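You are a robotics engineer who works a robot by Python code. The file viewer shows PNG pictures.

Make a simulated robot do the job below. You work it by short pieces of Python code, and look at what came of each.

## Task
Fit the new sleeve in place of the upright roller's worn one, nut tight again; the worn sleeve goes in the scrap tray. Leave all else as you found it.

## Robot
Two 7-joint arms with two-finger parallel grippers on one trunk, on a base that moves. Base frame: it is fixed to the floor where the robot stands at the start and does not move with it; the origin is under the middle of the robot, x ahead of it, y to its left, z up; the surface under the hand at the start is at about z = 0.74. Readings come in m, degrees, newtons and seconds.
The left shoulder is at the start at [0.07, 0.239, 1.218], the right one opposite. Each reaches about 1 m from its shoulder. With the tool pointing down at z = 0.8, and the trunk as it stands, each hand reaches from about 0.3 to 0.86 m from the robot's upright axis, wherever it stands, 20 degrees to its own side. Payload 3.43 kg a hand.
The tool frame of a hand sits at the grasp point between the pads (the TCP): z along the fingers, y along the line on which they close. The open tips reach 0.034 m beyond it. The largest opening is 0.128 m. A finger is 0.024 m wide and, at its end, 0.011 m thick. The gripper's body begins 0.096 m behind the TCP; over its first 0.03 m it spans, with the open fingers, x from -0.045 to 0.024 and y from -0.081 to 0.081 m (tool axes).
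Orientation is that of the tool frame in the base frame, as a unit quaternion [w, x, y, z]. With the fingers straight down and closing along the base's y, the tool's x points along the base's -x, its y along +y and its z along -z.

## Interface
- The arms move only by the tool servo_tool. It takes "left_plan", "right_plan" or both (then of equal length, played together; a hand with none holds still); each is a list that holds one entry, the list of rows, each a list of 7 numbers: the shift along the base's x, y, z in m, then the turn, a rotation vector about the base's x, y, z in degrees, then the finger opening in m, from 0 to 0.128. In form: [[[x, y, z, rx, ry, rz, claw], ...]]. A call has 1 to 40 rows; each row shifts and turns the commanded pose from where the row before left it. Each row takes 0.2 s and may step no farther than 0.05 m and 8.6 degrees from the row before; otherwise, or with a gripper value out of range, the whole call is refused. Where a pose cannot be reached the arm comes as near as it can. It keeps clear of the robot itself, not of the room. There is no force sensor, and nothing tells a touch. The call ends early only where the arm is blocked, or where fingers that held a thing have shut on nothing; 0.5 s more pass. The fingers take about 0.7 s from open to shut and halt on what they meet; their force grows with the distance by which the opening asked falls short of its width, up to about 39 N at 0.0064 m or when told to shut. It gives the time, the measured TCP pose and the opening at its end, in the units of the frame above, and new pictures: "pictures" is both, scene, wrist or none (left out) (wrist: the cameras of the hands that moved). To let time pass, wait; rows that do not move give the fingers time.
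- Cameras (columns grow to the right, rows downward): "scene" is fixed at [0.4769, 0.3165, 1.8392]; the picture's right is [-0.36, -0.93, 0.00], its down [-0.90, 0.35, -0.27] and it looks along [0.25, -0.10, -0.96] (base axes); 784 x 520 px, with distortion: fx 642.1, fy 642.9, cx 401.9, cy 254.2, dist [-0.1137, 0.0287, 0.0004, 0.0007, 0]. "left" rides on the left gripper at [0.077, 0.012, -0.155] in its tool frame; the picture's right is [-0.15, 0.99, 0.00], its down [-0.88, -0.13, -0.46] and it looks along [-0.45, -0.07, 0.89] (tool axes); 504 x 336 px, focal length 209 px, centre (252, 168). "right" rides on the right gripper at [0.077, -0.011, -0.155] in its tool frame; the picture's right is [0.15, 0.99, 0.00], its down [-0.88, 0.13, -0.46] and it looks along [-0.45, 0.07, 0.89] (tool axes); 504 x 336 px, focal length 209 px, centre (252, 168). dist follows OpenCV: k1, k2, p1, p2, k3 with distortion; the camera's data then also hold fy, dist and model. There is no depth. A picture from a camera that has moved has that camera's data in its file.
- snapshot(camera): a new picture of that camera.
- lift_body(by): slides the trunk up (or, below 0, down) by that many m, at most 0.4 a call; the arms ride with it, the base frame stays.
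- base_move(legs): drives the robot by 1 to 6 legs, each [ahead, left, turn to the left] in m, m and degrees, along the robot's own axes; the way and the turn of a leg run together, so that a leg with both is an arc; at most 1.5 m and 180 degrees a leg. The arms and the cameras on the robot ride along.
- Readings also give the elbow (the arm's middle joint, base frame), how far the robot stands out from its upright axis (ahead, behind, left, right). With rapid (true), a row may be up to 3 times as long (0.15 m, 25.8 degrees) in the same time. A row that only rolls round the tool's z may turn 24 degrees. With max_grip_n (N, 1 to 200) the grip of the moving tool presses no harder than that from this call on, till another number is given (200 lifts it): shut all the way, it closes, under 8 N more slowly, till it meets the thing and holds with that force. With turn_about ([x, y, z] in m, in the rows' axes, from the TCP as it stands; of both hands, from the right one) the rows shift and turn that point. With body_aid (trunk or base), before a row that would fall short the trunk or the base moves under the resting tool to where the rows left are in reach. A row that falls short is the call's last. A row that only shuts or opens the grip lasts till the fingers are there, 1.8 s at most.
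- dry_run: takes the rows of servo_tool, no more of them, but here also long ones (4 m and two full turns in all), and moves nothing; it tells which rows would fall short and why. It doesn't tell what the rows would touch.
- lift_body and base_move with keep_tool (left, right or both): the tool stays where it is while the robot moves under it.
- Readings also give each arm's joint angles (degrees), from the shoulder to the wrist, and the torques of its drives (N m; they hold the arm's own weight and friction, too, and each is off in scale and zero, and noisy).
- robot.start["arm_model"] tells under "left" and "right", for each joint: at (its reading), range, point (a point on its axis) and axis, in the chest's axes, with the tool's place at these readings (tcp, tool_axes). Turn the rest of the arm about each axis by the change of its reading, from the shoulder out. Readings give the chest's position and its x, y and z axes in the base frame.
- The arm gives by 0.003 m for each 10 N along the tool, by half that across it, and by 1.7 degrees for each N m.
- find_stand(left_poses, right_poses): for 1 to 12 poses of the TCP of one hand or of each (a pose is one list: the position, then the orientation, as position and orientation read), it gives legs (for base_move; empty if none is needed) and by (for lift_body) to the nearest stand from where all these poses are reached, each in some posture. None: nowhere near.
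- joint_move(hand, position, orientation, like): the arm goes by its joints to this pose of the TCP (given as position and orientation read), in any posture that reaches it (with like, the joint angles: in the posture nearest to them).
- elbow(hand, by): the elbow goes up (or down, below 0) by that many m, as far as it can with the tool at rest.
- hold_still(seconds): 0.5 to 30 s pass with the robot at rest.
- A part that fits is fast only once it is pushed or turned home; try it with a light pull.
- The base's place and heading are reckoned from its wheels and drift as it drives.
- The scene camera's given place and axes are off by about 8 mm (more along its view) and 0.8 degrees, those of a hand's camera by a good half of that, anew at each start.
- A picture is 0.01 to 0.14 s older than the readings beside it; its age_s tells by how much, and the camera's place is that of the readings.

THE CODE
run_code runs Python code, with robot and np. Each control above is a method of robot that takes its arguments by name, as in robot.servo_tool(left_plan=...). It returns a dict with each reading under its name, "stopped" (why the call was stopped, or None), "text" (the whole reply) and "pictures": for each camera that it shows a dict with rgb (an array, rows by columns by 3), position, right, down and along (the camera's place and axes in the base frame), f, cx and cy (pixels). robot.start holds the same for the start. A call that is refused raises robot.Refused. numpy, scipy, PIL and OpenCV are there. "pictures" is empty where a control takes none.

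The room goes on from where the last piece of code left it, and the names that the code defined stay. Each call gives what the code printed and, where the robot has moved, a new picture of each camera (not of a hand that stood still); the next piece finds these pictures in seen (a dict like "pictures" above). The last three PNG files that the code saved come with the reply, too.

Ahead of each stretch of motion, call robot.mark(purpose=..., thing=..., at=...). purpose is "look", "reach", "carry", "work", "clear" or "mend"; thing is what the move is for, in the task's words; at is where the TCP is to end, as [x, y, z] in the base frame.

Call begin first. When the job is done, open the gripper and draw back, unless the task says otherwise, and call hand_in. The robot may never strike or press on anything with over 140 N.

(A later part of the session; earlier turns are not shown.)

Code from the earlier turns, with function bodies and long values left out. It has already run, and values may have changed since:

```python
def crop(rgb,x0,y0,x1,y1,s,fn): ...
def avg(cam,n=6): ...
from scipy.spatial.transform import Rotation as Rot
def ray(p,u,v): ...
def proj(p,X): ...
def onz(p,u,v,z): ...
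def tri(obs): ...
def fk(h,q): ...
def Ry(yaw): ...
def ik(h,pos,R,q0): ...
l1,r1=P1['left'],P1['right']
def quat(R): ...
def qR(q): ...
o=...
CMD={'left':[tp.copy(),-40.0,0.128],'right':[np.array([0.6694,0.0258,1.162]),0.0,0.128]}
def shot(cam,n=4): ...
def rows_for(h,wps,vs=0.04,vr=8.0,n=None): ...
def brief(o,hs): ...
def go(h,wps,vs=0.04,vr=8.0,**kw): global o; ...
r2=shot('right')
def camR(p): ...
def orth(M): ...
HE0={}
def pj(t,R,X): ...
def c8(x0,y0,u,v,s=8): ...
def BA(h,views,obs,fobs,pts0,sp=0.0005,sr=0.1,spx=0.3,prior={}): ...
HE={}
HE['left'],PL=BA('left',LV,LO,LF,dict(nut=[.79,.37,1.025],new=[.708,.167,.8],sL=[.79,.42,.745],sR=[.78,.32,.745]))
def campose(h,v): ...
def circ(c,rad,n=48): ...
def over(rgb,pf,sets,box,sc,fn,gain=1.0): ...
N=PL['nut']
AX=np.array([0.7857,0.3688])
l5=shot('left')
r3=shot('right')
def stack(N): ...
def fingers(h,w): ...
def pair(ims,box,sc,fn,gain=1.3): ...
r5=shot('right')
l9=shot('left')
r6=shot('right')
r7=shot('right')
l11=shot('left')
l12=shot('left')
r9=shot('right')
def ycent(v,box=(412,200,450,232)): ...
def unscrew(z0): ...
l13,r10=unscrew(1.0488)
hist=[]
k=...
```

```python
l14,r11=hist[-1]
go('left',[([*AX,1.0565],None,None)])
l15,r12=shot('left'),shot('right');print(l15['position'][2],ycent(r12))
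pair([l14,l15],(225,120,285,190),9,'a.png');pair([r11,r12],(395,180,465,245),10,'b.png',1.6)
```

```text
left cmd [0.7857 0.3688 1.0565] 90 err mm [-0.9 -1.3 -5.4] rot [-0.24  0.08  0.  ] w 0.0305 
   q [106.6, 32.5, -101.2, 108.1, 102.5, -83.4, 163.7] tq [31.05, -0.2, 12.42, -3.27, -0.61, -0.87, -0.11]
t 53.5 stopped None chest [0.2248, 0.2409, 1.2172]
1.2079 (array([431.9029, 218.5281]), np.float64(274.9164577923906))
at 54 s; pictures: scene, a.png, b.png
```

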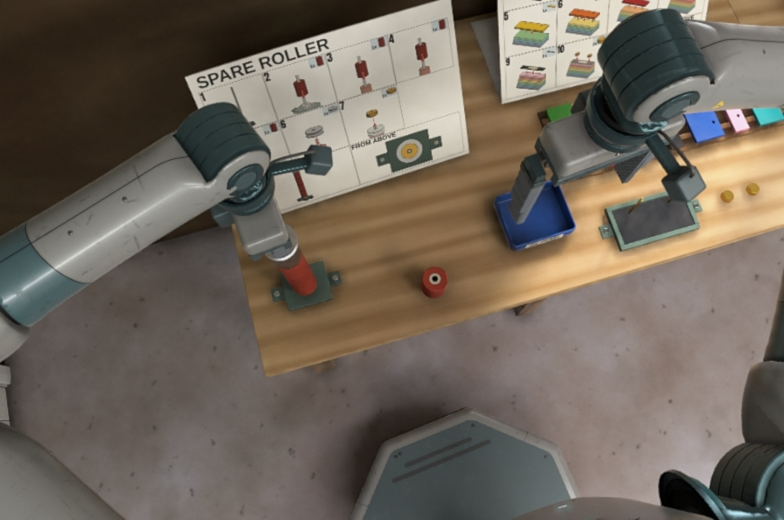

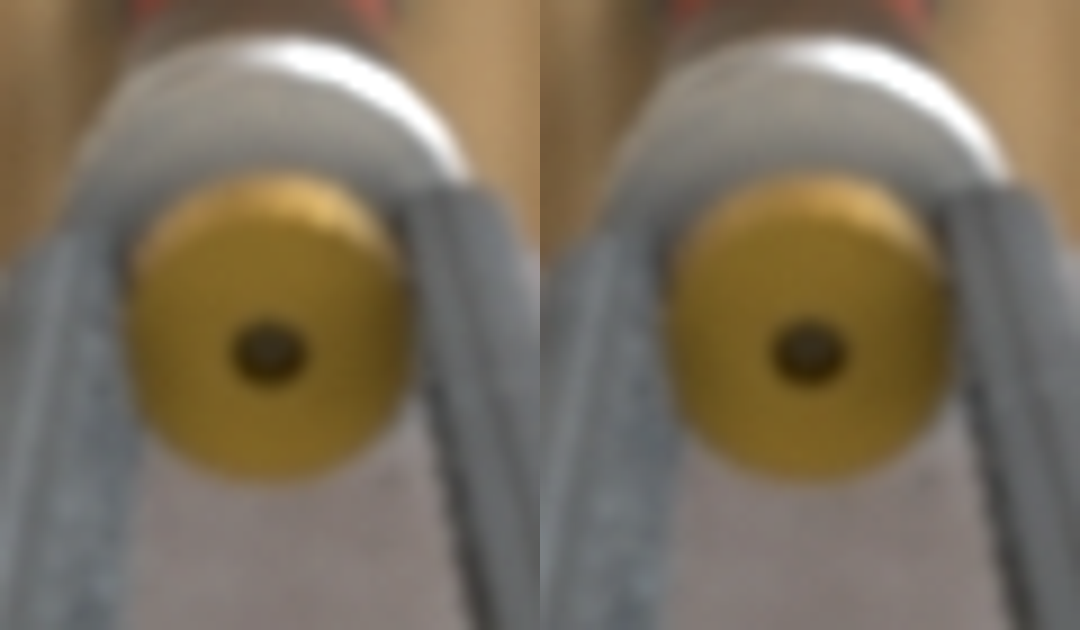

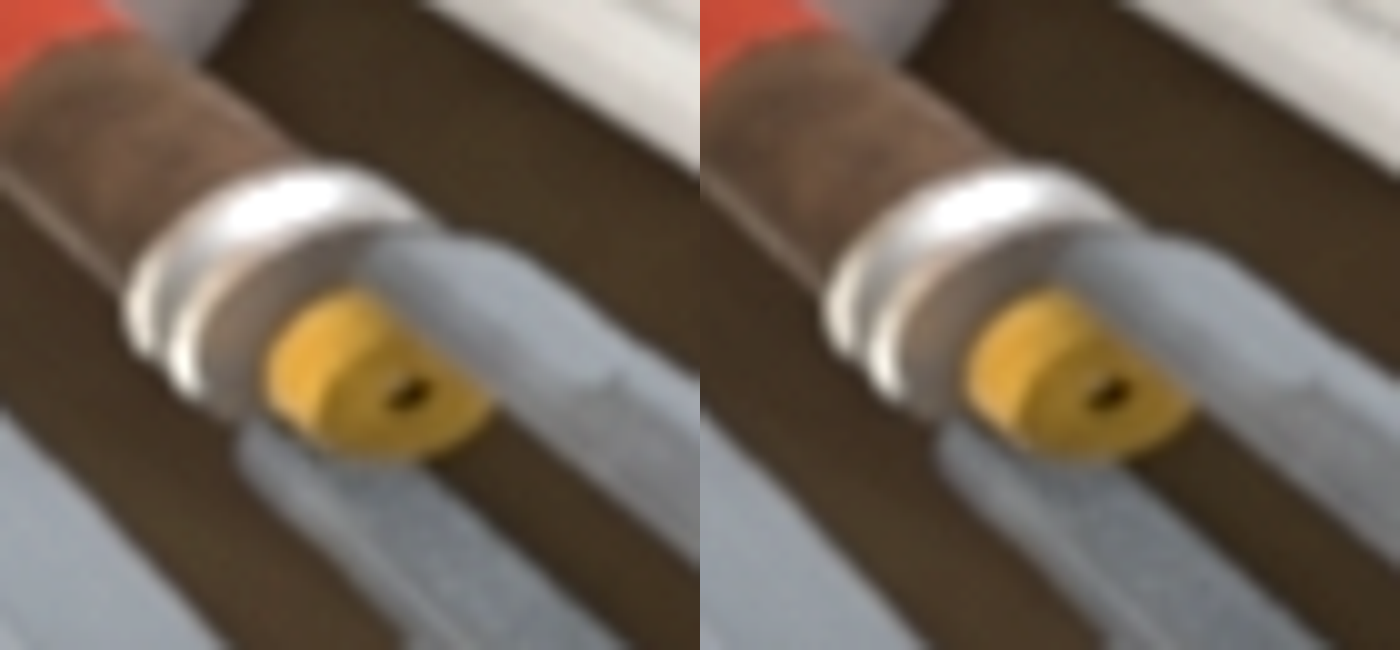

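```python
def unscrew(z0):
    robot.mark(purpose='work',thing='nut (unscrew)',at=[*AX,z0+0.005])
    go('left',[([*AX,z0],None,None),(None,None,0.044),(None,-240,None),(None,None,None),(None,None,0.0),([*AX,z0+0.0015],2,None),([*AX,z0+0.005],90,None)],vr=23)
    a,b=shot('left'),shot('right');print(a['position'][2],ycent(b));return a,b
prev=ycent(r12)[0]
while k<7:
    a,b=unscrew(1.047+0.00115*k);k+=1;hist.append((a,b))
    c=ycent(b)[0];rise=(c-prev)@[0.4276,0.3648]/0.316;prev=c
    print('stroke',k,'rise mm',rise)
    if o['stopped'] or rise>2.6 or rise<0.3 or not 0.027<o['left_width']<0.033: break
pair([l15]+[h[0] for h in hist][-2:],(225,120,285,190),9,'a.png');pair([r12,hist[-1][1]],(395,180,465,245),10,'b.png',1.6)
```

```text
left cmd [0.7857 0.3688 1.0566] 90 err mm [-0.3  0.7 -0.9] rot [ 0.    0.16 -0.32] w 0.029 
   q [107.5, 32.2, -101.8, 107.7, 103.4, -83.5, 163.1] tq [26.37, -1.36, 9.71, -1.71, -0.1, 0.13, 0.0]
t 61.7 stopped None chest [0.2253, 0.2426, 1.2187]
1.2115 (array([433.2584, 219.8911]), np.float64(264.60075004600867))
stroke 5 rise mm 3.4076765718005158
at 62 s; pictures: scene, left, a.png, b.png
```

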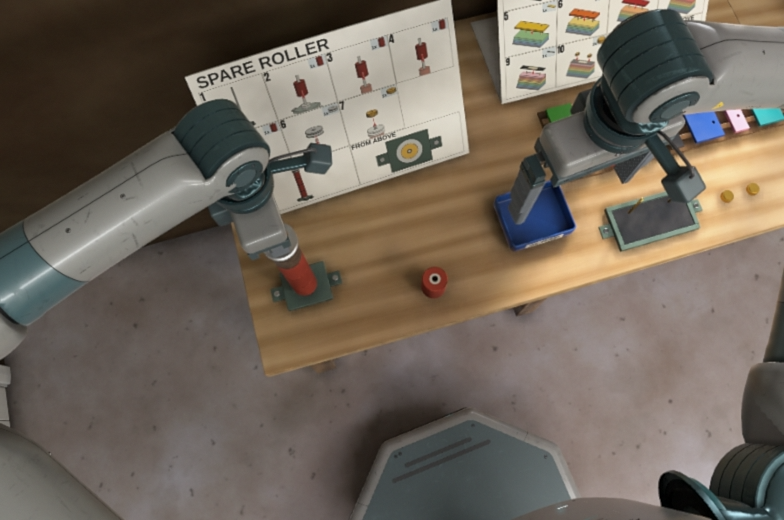

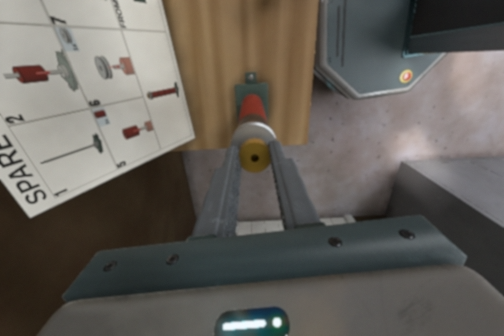

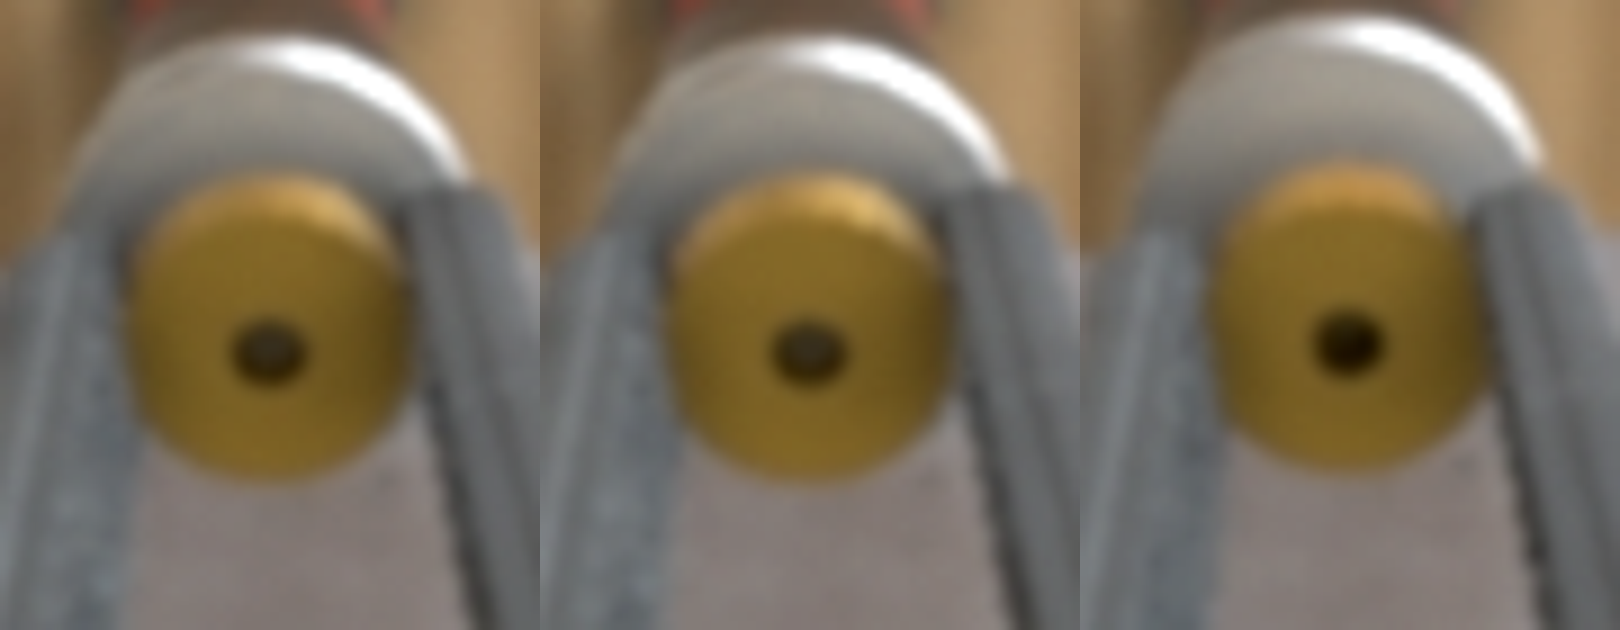

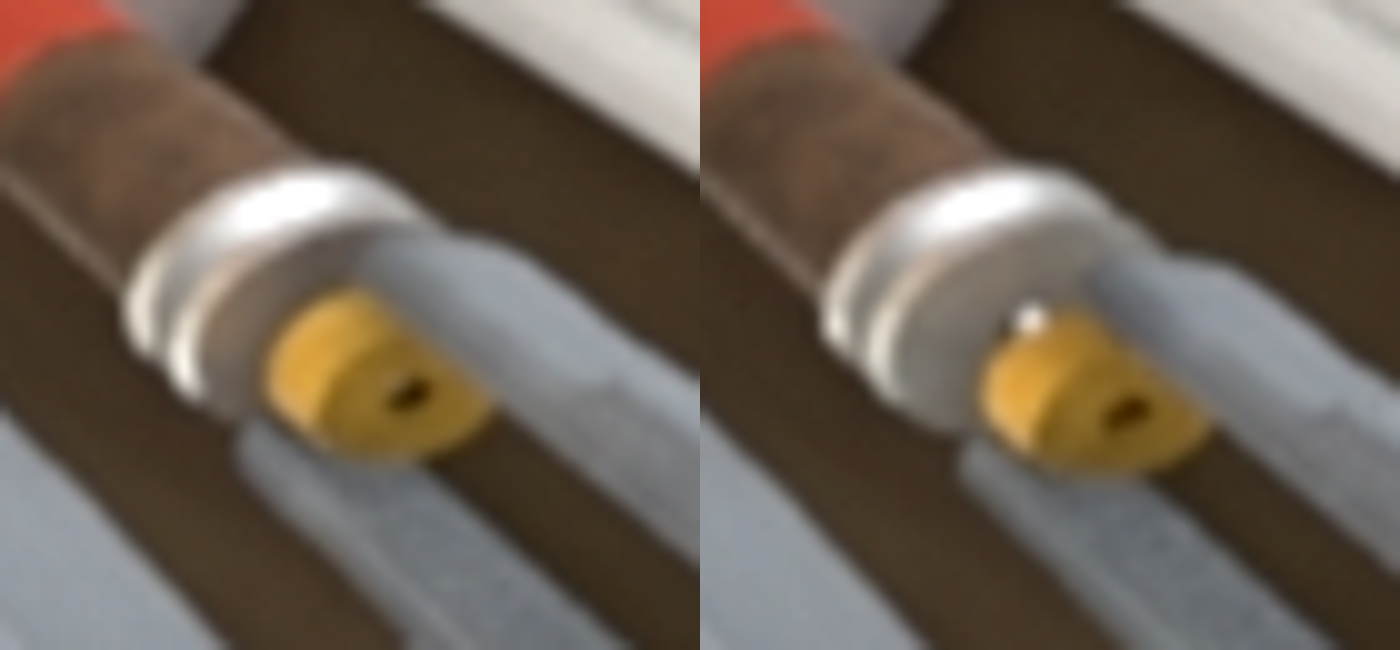

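```python
l16,r13=hist[-1]
for pos,yaw in (([.78,.61,1.08],0),([.78,.61,1.08],-20),([.80,.61,1.07],-25),([.76,.61,1.075],-10),([.72,.60,1.075],0),([.68,.585,1.075],15)):
    v={'cmd':(np.array(pos),yaw)}
    print(pos,yaw,pj(*campose('left',v),[[*AX,z] for z in (0.93,1.0,1.022,1.06,1.09)]+[[.704,.166,.77],[.78,.24,.74]]).round(0).tolist())
```

```text
[0.78, 0.61, 1.08] 0 [[101.0, 149.0], [65.0, 170.0], [50.0, 179.0], [17.0, 198.0], [-17.0, 218.0], [41.0, 98.0], [100.0, 124.0]]
[0.78, 0.61, 1.08] -20 [[132.0, 191.0], [107.0, 219.0], [97.0, 230.0], [76.0, 253.0], [55.0, 276.0], [79.0, 164.0], [130.0, 169.0]]
[0.8, 0.61, 1.07] -25 [[129.0, 195.0], [103.0, 224.0], [93.0, 236.0], [70.0, 261.0], [47.0, 286.0], [81.0, 173.0], [131.0, 175.0]]
[0.76, 0.61, 1.075] -10 [[121.0, 183.0], [92.0, 210.0], [81.0, 221.0], [56.0, 245.0], [30.0, 268.0], [63.0, 142.0], [117.0, 156.0]]
[0.72, 0.6, 1.075] 0 [[121.0, 183.0], [93.0, 209.0], [81.0, 220.0], [57.0, 243.0], [31.0, 267.0], [59.0, 126.0], [114.0, 148.0]]
[0.68, 0.585, 1.075] 15 [[113.0, 173.0], [82.0, 198.0], [69.0, 208.0], [42.0, 231.0], [13.0, 254.0], [51.0, 92.0], [104.0, 127.0]]
at 62 s; pictures: none, as the robot has not moved
```

```python
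def go2(wl,wr,vs=0.04,vr=8.0,**kw):
    global o
    a,ea=rows_for('left',wl,vs,vr);b,eb=rows_for('right',wr,vs,vr);n=max(len(a),len(b))
    a+=[[0,0,0,0,0,0,ea[2]]]*(n-len(a));b+=[[0,0,0,0,0,0,eb[2]]]*(n-len(b))
    o=robot.servo_tool(left_plan=[a],right_plan=[b],**kw)
    if o['stopped']: print('STOPPED',o['text'])
    CMD['left'],CMD['right']=ea,eb;brief(o,['left','right']);return o
def dry(h,wps): 
    p,y,c=CMD[h];rows=[]
    for w in wps:
        rows.append([*(np.array(w[0])-p).tolist(),0,0,w[1]-y,c]);p,y=np.array(w[0]),w[1]
    print(h,robot.dry_run(**{h+'_plan':[rows]})['text'])
PARK=[0.745,0.605,1.085]
dry('left',[([*AX,1.085],90),(PARK,0)])
dry('right',[([0.775,0.33,1.11],20),([*AX,0.99],25),([*AX,1.1],25),([0.80,0.20,1.08],25),([0.80,0.20,0.78],25),([0.80,0.20,1.0],25),([0.75,-0.05,0.8],25),([0.704,0.166,0.79],25)])
robot.mark(purpose='carry',thing='nut (lift off and hold aside)',at=PARK)
go('left',[([*AX,1.066],None,None,0.005),([*AX,1.085],None,None,0.02)])
l17,r14=shot('left'),shot('right')
pair([l16,l17],(225,110,285,190),9,'a.png');pair([r13,r14],(395,180,465,245),10,'b.png',1.6)
```

```text
left every row is in reach
right right hand would fall short: row 1, 2, 3, 4 (row 1: the arm would meet the other arm; short by 0.066 m and 4.0 degrees; another posture of the arm reaches the last pose; with body_aid the robot looks for a place from which the rows are in reach)
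left cmd [0.7857 0.3688 1.085 ] 90 err mm [-1.   0.8 -1.1] rot [ 0.    0.16 -0.32] w 0.029 
   q [109.5, 32.1, -100.3, 106.7, 105.7, -85.7, 162.4] tq [25.64, -1.69, 9.86, -2.14, 0.05, -0.14, -0.03]
t 62.9 stopped None chest [0.2253, 0.2425, 1.2186]
at 63 s; pictures: scene, left, a.png, b.png
```

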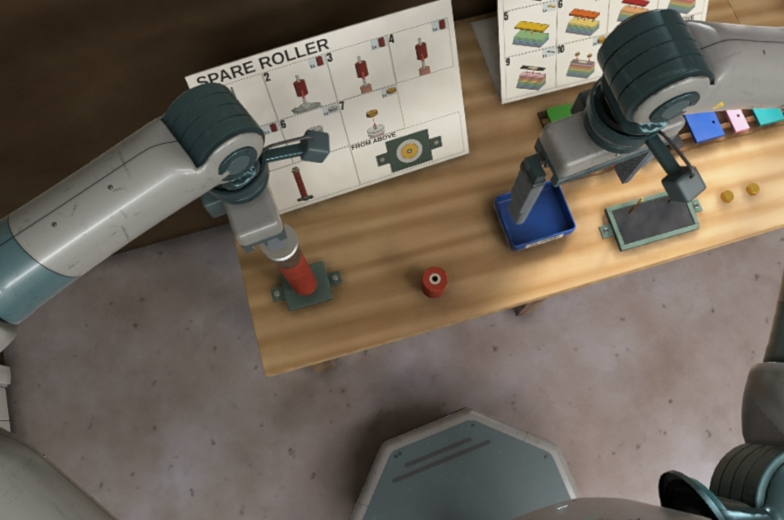

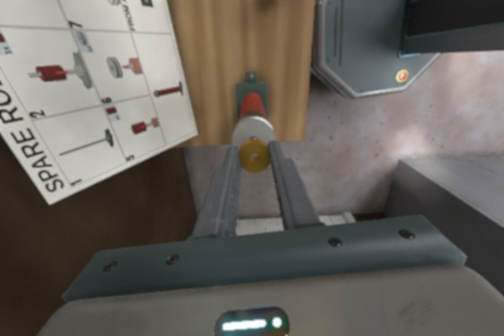

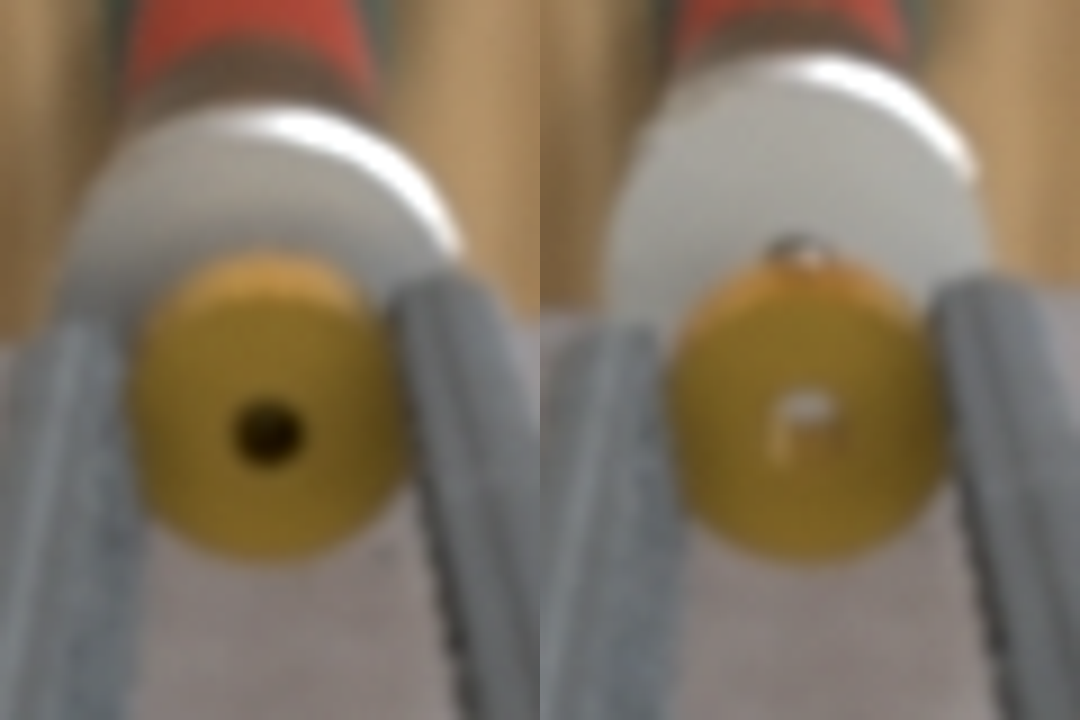

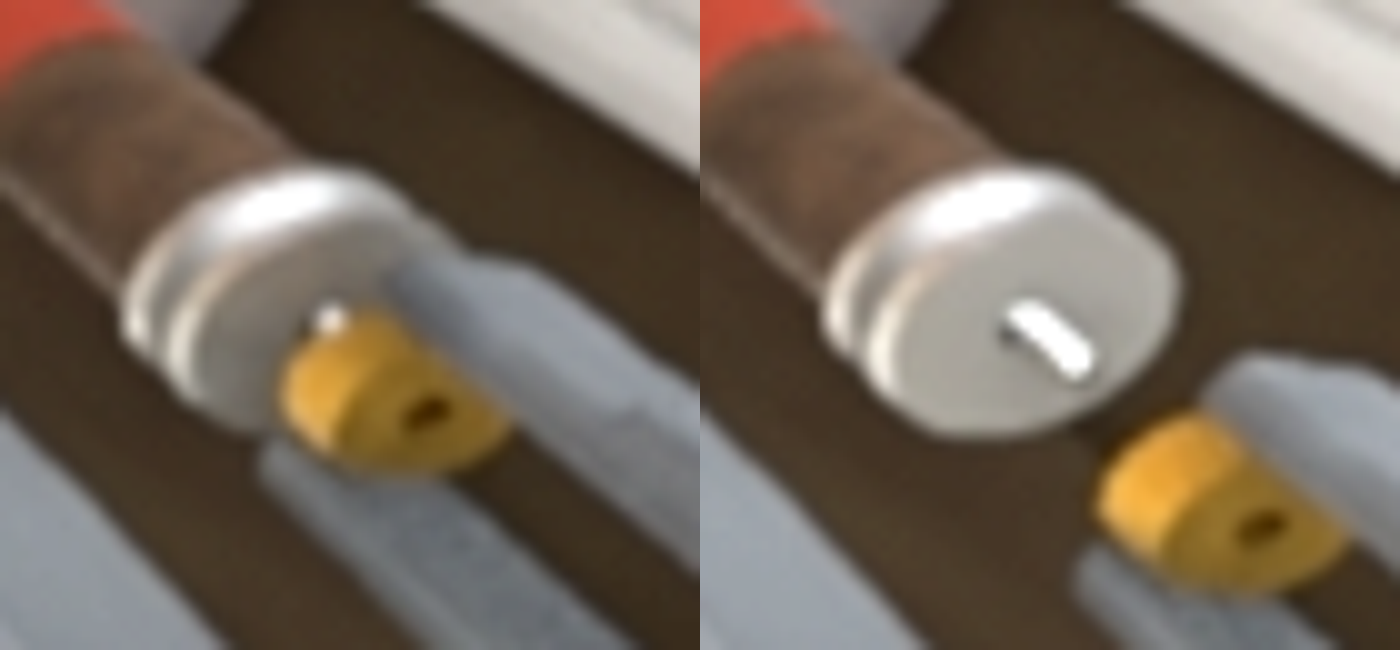

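```python
go2([(PARK,0,None)],[([0.745,0.22,1.12],12,0.095,0.019)])
r15=shot('right');l18=shot('left')
dry('right',[([*AX,1.075],25),([*AX,0.99],25),([*AX,1.1],25),([0.80,0.20,1.08],25),([0.80,0.20,0.78],25),([0.80,0.20,1.0],25),([0.75,-0.05,0.8],25),([0.704,0.166,0.79],25)])
crop(r15['rgb'],130,40,430,240,4,'a.png');crop(l18['rgb'],20,110,170,260,7,'b.png')
```

```text
left cmd [0.745 0.605 1.085] 0 err mm [1.3 3.5 0.7] rot [0.34 0.23 0.11] w 0.029 
   q [107.7, 62.6, -95.9, 113.7, 101.2, -96.0, 51.5] tq [19.05, -5.61, 9.42, -1.47, -0.05, -0.05, -0.05]
right cmd [0.745 0.22  1.12 ] 12 err mm [-4.1 -0.2 -0.1] rot [-0.1  -0.13 -0.29] w 0.0951 
   q [102.1, 19.8, -83.0, 106.4, -76.2, 97.3, -103.7] tq [27.57, -1.15, 8.01, -1.54, 0.05, 0.52, 0.09]
t 66.6 stopped None chest [0.2236, 0.2427, 1.217]
right every row is in reach
at 67 s; pictures: scene, right, left, a.png, b.png
```

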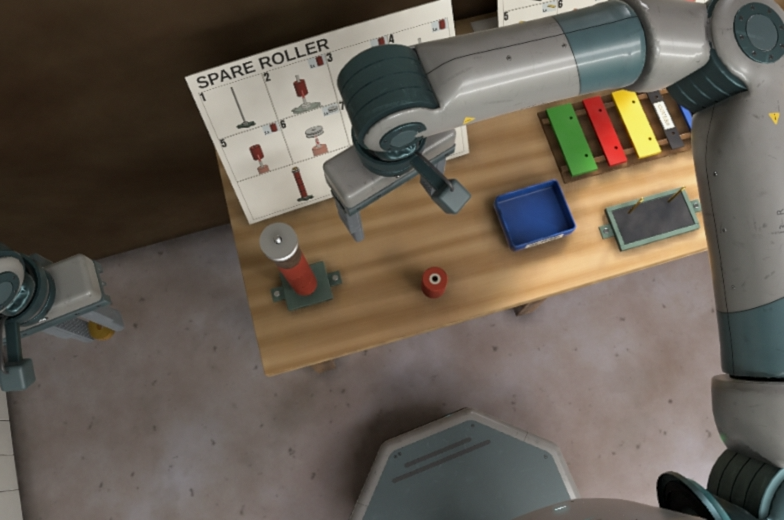

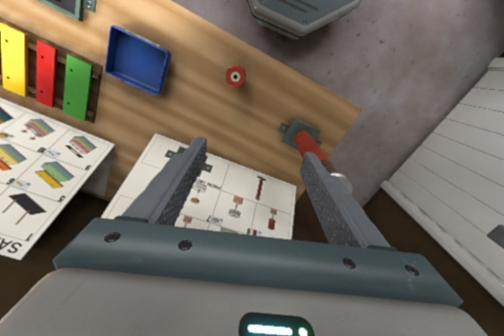

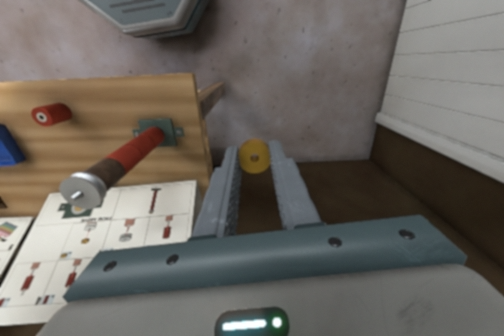

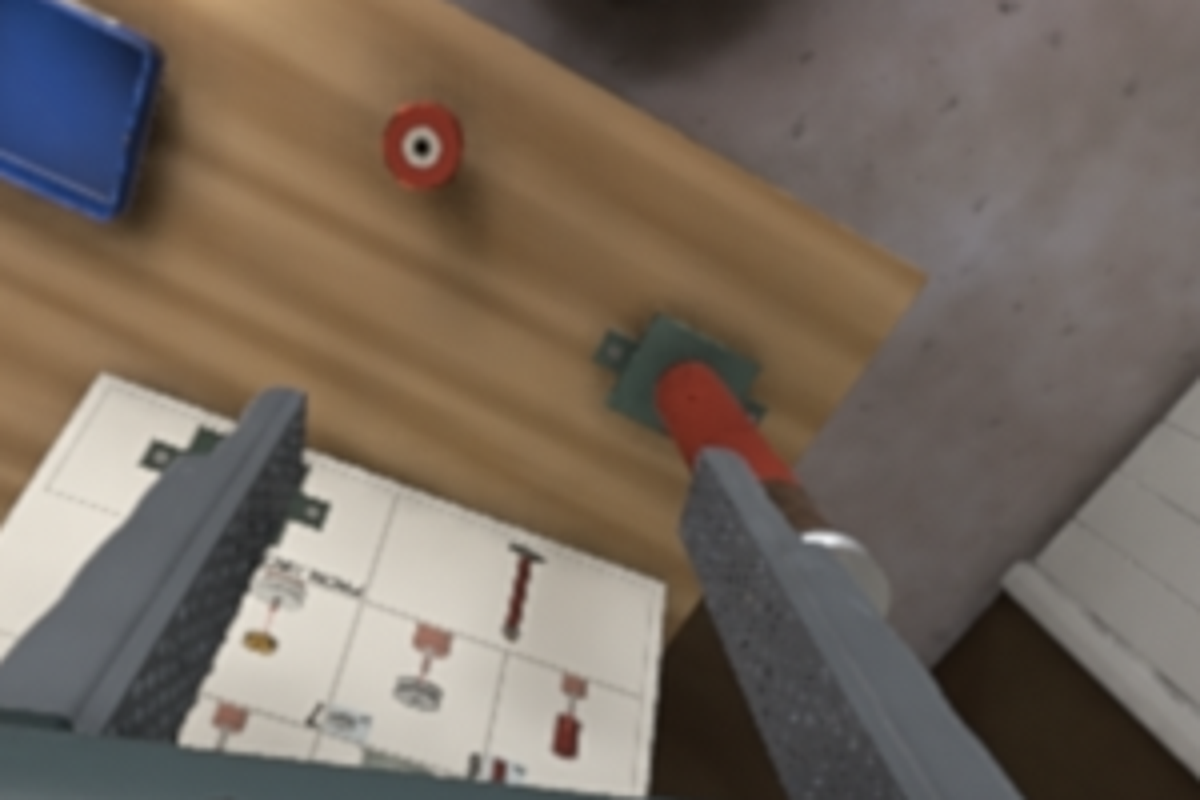

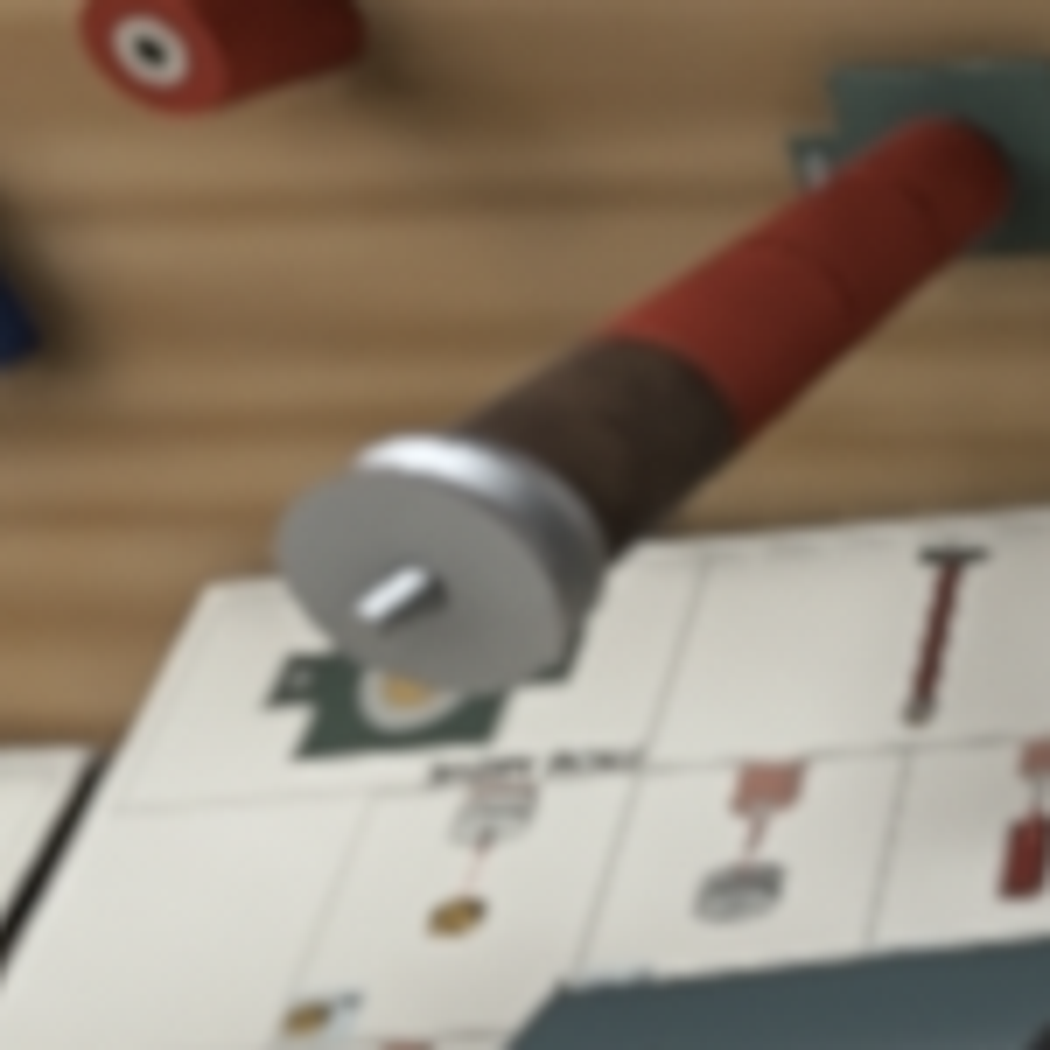

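```python
def camerr(h,v):
    Rt=Ry(v['cmd'][1]);return ((v['position']-v['cmd'][0]-Rt@HE0[h][0])*1000).round(1),Rot.from_matrix(orth(camR(v))@(Rt@HE0[h][1]).T).as_rotvec(degrees=True).round(2)
print(camerr('left',l18),camerr('right',r15))
r15=shot('right');l18=shot('left')
print(camerr('left',l18),camerr('right',r15))
for v in (r2,r3,r5,r6,r9,r10,r12,r13,r14): print(camerr('right',v))
over(l18['rgb'],lambda X:pj(*campose('left',l18),X),stack(N),(50,120,170,220),9,'a.png',1.2)
```

```text
(array([ 0.3, -0.3,  0.4]), array([0.31, 0.31, 0.27])) (array([-5.3, -0. ,  0.6]), array([ 0.03, -0.29, -0.2 ]))
(array([ 0.3, -0.3,  0.4]), array([0.31, 0.31, 0.27])) (array([-5.3, -0. ,  0.6]), array([ 0.03, -0.29, -0.2 ]))
(array([-1.1, -1.5,  0.4]), array([ 0.02,  0.01, -0.11]))
(array([-1.1, -1.5,  0.7]), array([ 0.04,  0.  , -0.12]))
(array([-0.4, -1.2,  0.5]), array([ 0.  ,  0.05, -0.13]))
(array([-0.3, -1.3,  0.5]), array([ 0.01,  0.06, -0.14]))
(array([-0.9, -1.4, -0.2]), array([ 0.03,  0.07, -0.01]))
(array([-1. , -1.4, -0.1]), array([ 0.03,  0.06, -0.01]))
(array([ 0.4, -1.3,  0.4]), array([ 0.12, -0.04, -0.05]))
(array([-0.8, -1.2,  0.8]), array([ 0.02,  0.02, -0.  ]))
(array([-0.8, -1.4,  0.8]), array([ 0.03,  0.02, -0.02]))
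at 67 s; pictures: a.png
```

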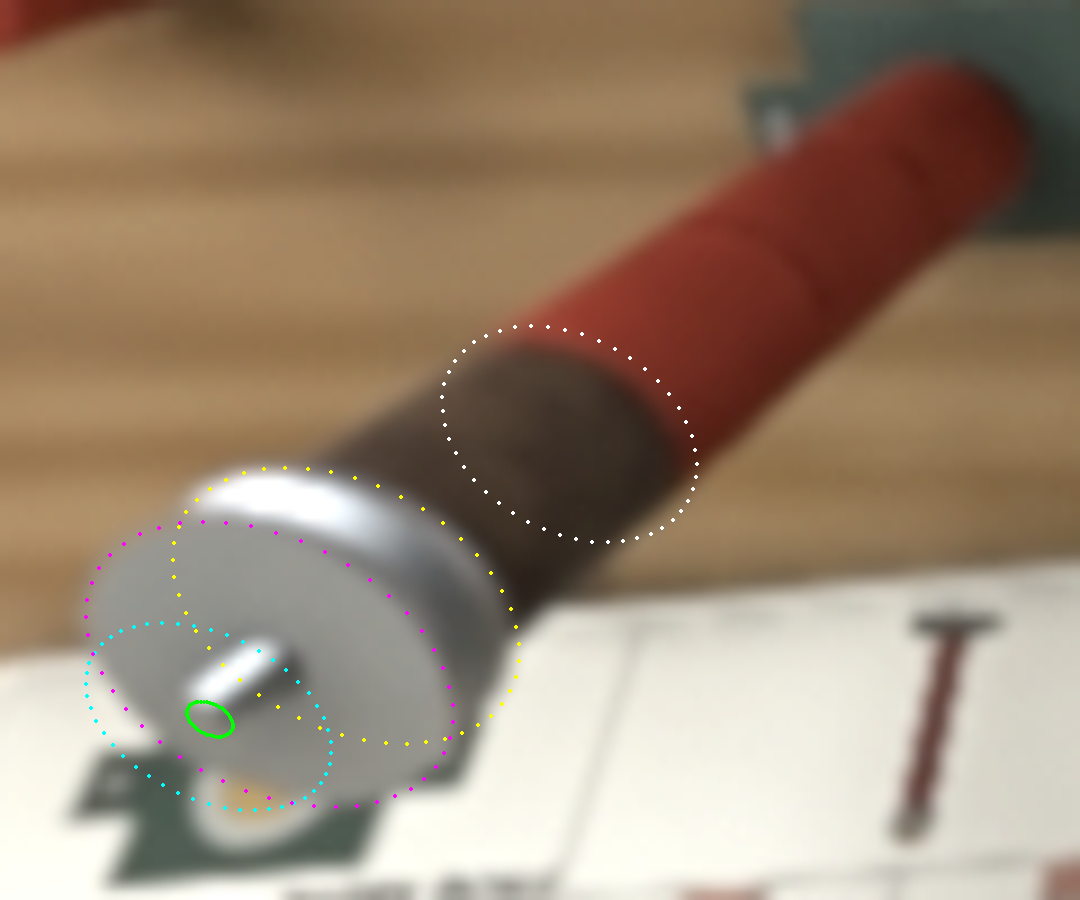

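```python
CMD['right'][0]=CMD['right'][0]+[-0.004,0,0]; r15['cmd']=(CMD['right'][0].copy(),12)
robot.mark(purpose='reach',thing='disc on top of the worn sleeve',at=[*AX,1.029])
go('right',[([*AX,1.078],25,0.07)],vs=0.028)
r16=shot('right');l19=shot('left');print(camerr('right',r16),camerr('left',l19))
crop(r16['rgb'],180,70,320,190,8,'a.png')
over(l19['rgb'],lambda X:pj(*campose('left',l19),X),[circ(N,.003),circ(N-[0,0,.012],.025),fingers('right',.07)],(0,160,120,260),9,'b.png',1.2)
```

```text
right cmd [0.7857 0.3688 1.078 ] 25 err mm [ 2.4 -1.2  1. ] rot [-0.14  0.09 -0.18] w 0.0702 
   q [98.7, -0.6, -86.1, 82.3, -82.1, 95.0, -121.6] tq [29.2, -0.76, 8.64, -0.84, -0.1, 0.51, 0.27]
t 68.5 stopped None chest [0.2236, 0.2432, 1.2171]
(array([ 1.1, -0.2,  0.7]), array([-0.15,  0.02,  0.04])) (array([-0.4,  0. ,  0.2]), array([0.36, 0.24, 0.26]))
at 68 s; pictures: scene, right, a.png, b.png
```

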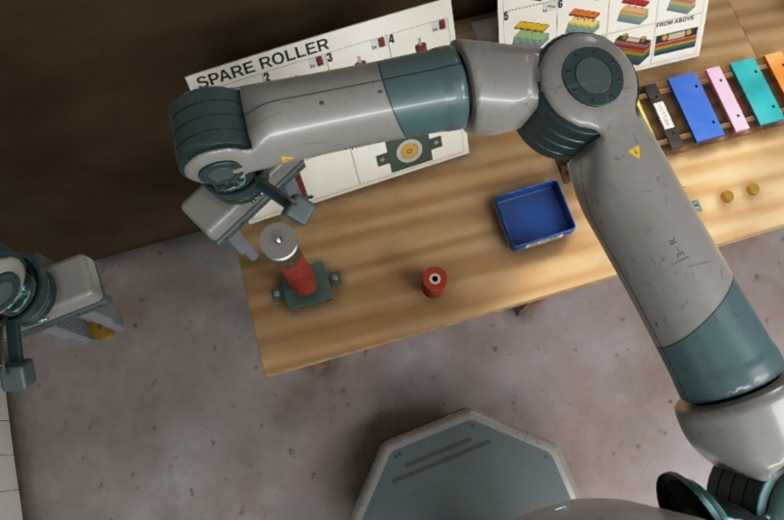

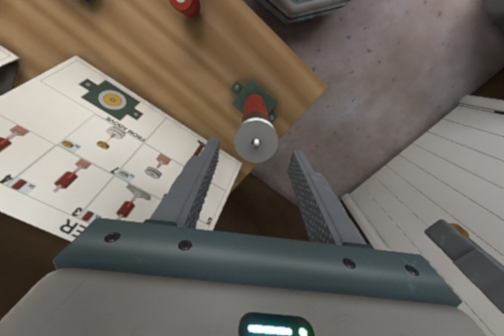

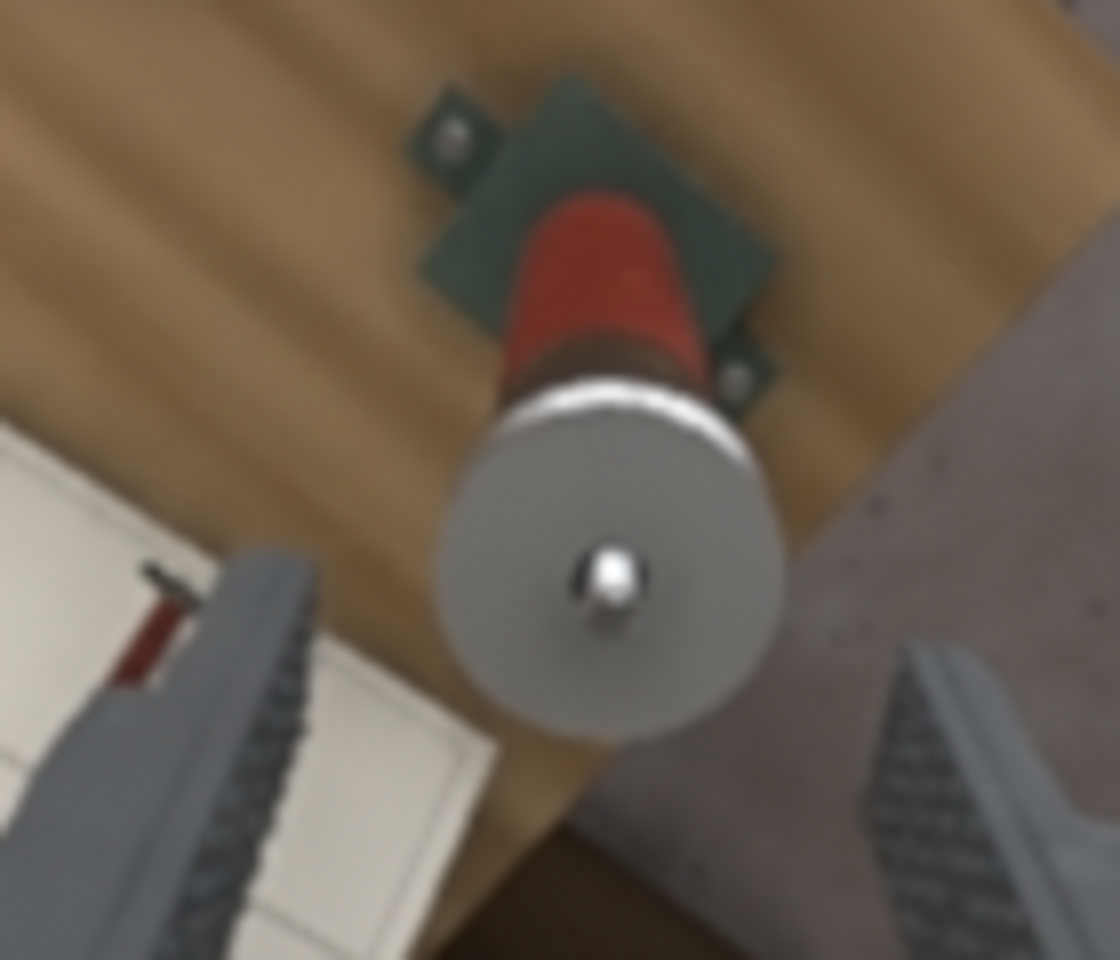

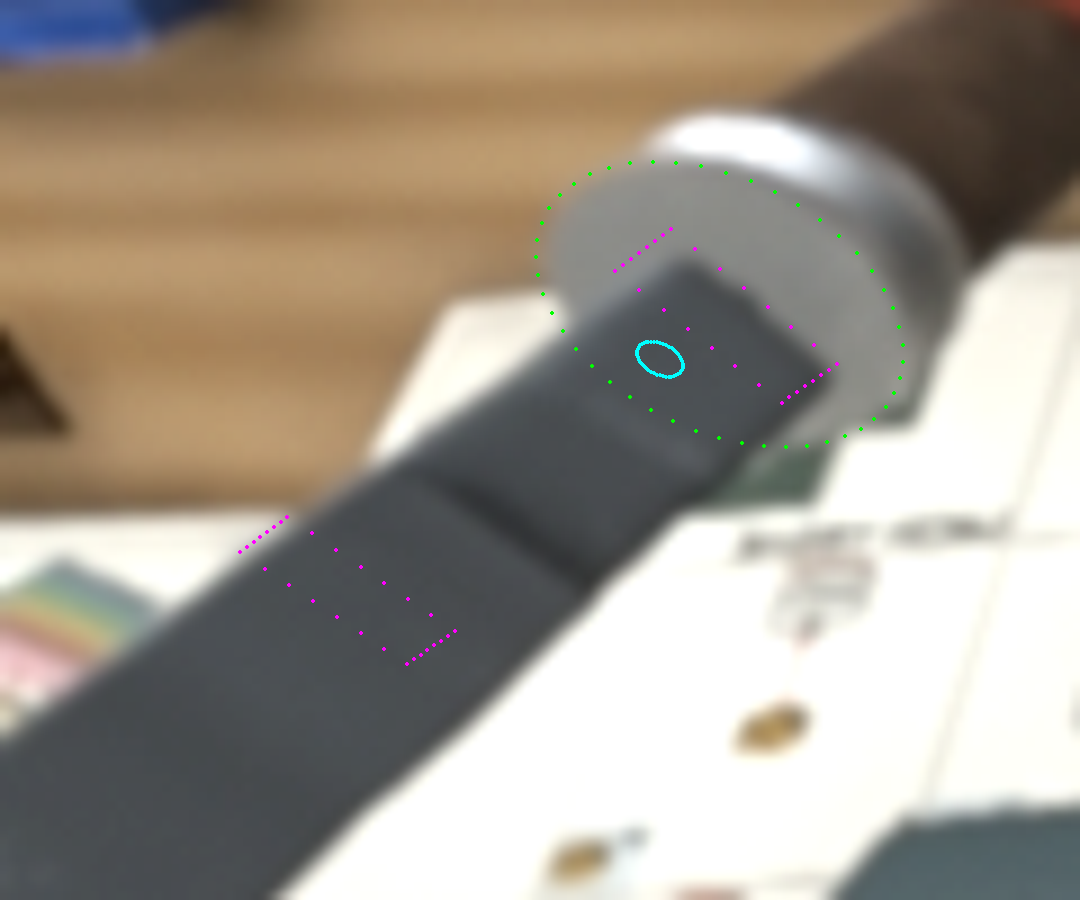

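```python
CMD['right'][0]=CMD['right'][0]+[0.0015,-0.0003,0.0003]; r16['cmd']=(CMD['right'][0].copy(),25)
r1['cmd']=(np.array([0.6682,0.0258,1.1625]),-0.1)
RV=[r1,r15,r16]
RO=[(0,'nut',c8(280,90,917,767,6),0.7),(0,'new',c8(280,90,155,202,6),0.4),(0,'sR',c8(280,90,391,368,6),0.6),
(1,'new',c8(130,40,422,147,4),0.4),(1,'sR',c8(130,40,615,352,4),0.6),
(2,'sR',c8(180,70,455,138),0.6),(2,'sL',c8(180,70,736,378),0.6),(2,'nut',c8(180,70,607,610),0.7)]
fx=.011
RF=[([fx,.064,.034],c8(280,90,253,392,6)),([-fx,.064,.034],c8(280,90,212,505,6)),([fx,-.064,.034],c8(170,70,122,392,6)),
([fx,.0475,.034],c8(130,40,702,450,4)),([-fx,.0475,.034],c8(130,40,680,525,4)),([fx,-.0475,.034],c8(130,40,306,393,4)),
([fx,.035,.034],c8(180,70,905,643)),([-fx,.035,.034],c8(180,70,866,800)),([fx,-.035,.034],c8(180,70,318,558))]
HE['right'],PR=BA('right',RV,RO,RF,PL,sp=0.0008,prior=dict(nut=(N,0.0007),new=(PL['new'],0.003),sL=(PL['sL'],np.array([.0015,.0015,.005])),sR=(PL['sR'],np.array([.0015,.0015,.005]))))
over(r16['rgb'],lambda X:pj(*campose('right',r16),X),stack(N)+[fingers('right',.07)],(200,90,310,190),9,'a.png',1.2)
```

```text
0 nut [ 0.2  -0.04]
0 new [ 0.02 -0.06]
0 sR [0.12 0.22]
1 new [0.   0.08]
1 sR [-0.08  0.02]
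2 sR [-0.2  -0.42]
2 sL [ 0.05 -0.05]
2 nut [0.09 0.18]
[0.011, 0.064, 0.034] [-0.2  -0.81]
[-0.011, 0.064, 0.034] [ 0.19 -0.01]
[0.011, -0.064, 0.034] [-0.81  0.13]
[0.011, 0.0475, 0.034] [ 0.01 -0.35]
[-0.011, 0.0475, 0.034] [-0.21  0.75]
[0.011, -0.0475, 0.034] [ 0.73 -0.24]
[0.011, 0.035, 0.034] [-0.2  -0.03]
[-0.011, 0.035, 0.034] [-0.48  0.35]
[0.011, -0.035, 0.034] [0.77 0.17]
dt [ 2.674  -3.579   1.2933] [0.7791 0.7014 0.773 ] dr [ 0.0854  0.3163 -0.3526]
[[-0.1   0.24  0.16  0.03 -0.    0.01]
 [ 0.19  0.02  0.01  0.   -0.02  0.  ]
 [-0.16 -0.13  0.05 -0.03  0.02 -0.  ]]
nut [0.7856 0.3686 1.0217] [0.6 0.6 0.7]
new [0.7034 0.1647 0.7966] [1.3 1.1 2.5]
sL [0.7892 0.4207 0.7486] [1.2 1.2 4.4]
sR [0.7793 0.3181 0.7423] [1.2 1.1 3.1]
at 68 s; pictures: a.png
```

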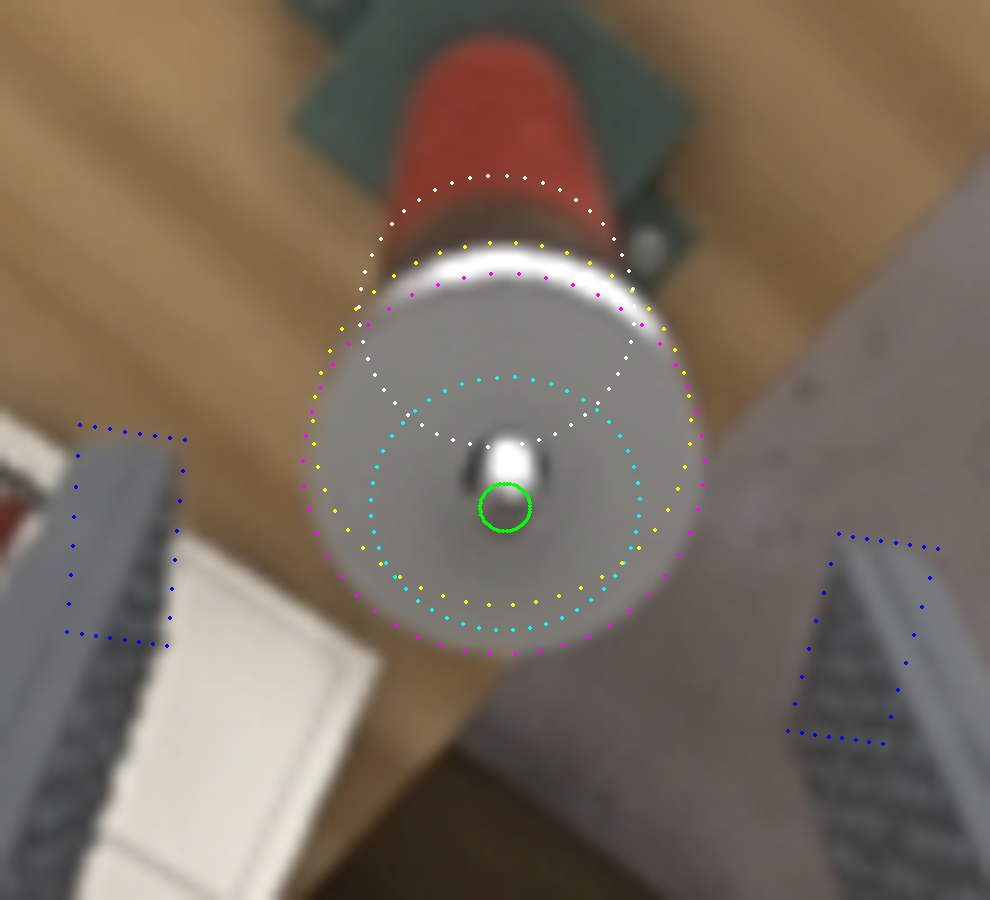

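```python
go('right',[([*AX,1.040],None,None,0.02),([*AX,1.029],None,None,0.008)])
r17=shot('right');l20=shot('left');print(camerr('right',r17))
over(r17['rgb'],lambda X:pj(*campose('right',r17),X),stack(N)[1:4]+[fingers('right',.07)],(200,110,310,200),9,'a.png',1.2)
over(l20['rgb'],lambda X:pj(*campose('left',l20),X),stack(N)[1:4]+[fingers('right',.07)],(30,140,140,230),9,'b.png',1.2)
go('right',[(None,None,0.0)],max_grip_n=20)
r18=shot('right');l21=shot('left')
pair([r17,r18],(215,115,300,200),9,'c.png')
```

```text
right cmd [0.7857 0.3688 1.029 ] 25 err mm [0.5 0.3 0.5] rot [-0.14  0.09 -0.18] w 0.0702 
   q [95.0, -0.3, -88.7, 84.1, -85.4, 91.9, -120.5] tq [30.04, -1.3, 7.53, -0.4, -0.04, 0.59, 0.13]
t 70.2 stopped None chest [0.2237, 0.2443, 1.2173]
(array([0.2, 0.7, 0.7]), array([-0.06,  0.  ,  0.06]))
right cmd [0.7857 0.3688 1.029 ] 25 err mm [ 1.3 -0.6  1.1] rot [ 0.2   0.16 -0.18] w 0.049 
   q [94.9, 0.1, -88.5, 84.3, -85.4, 91.7, -120.6] tq [28.12, -0.69, 6.92, -1.03, -0.28, 0.89, 0.15]
t 71.7 stopped None chest [0.2234, 0.2444, 1.2173]
at 72 s; pictures: scene, right, a.png, b.png, c.png
```

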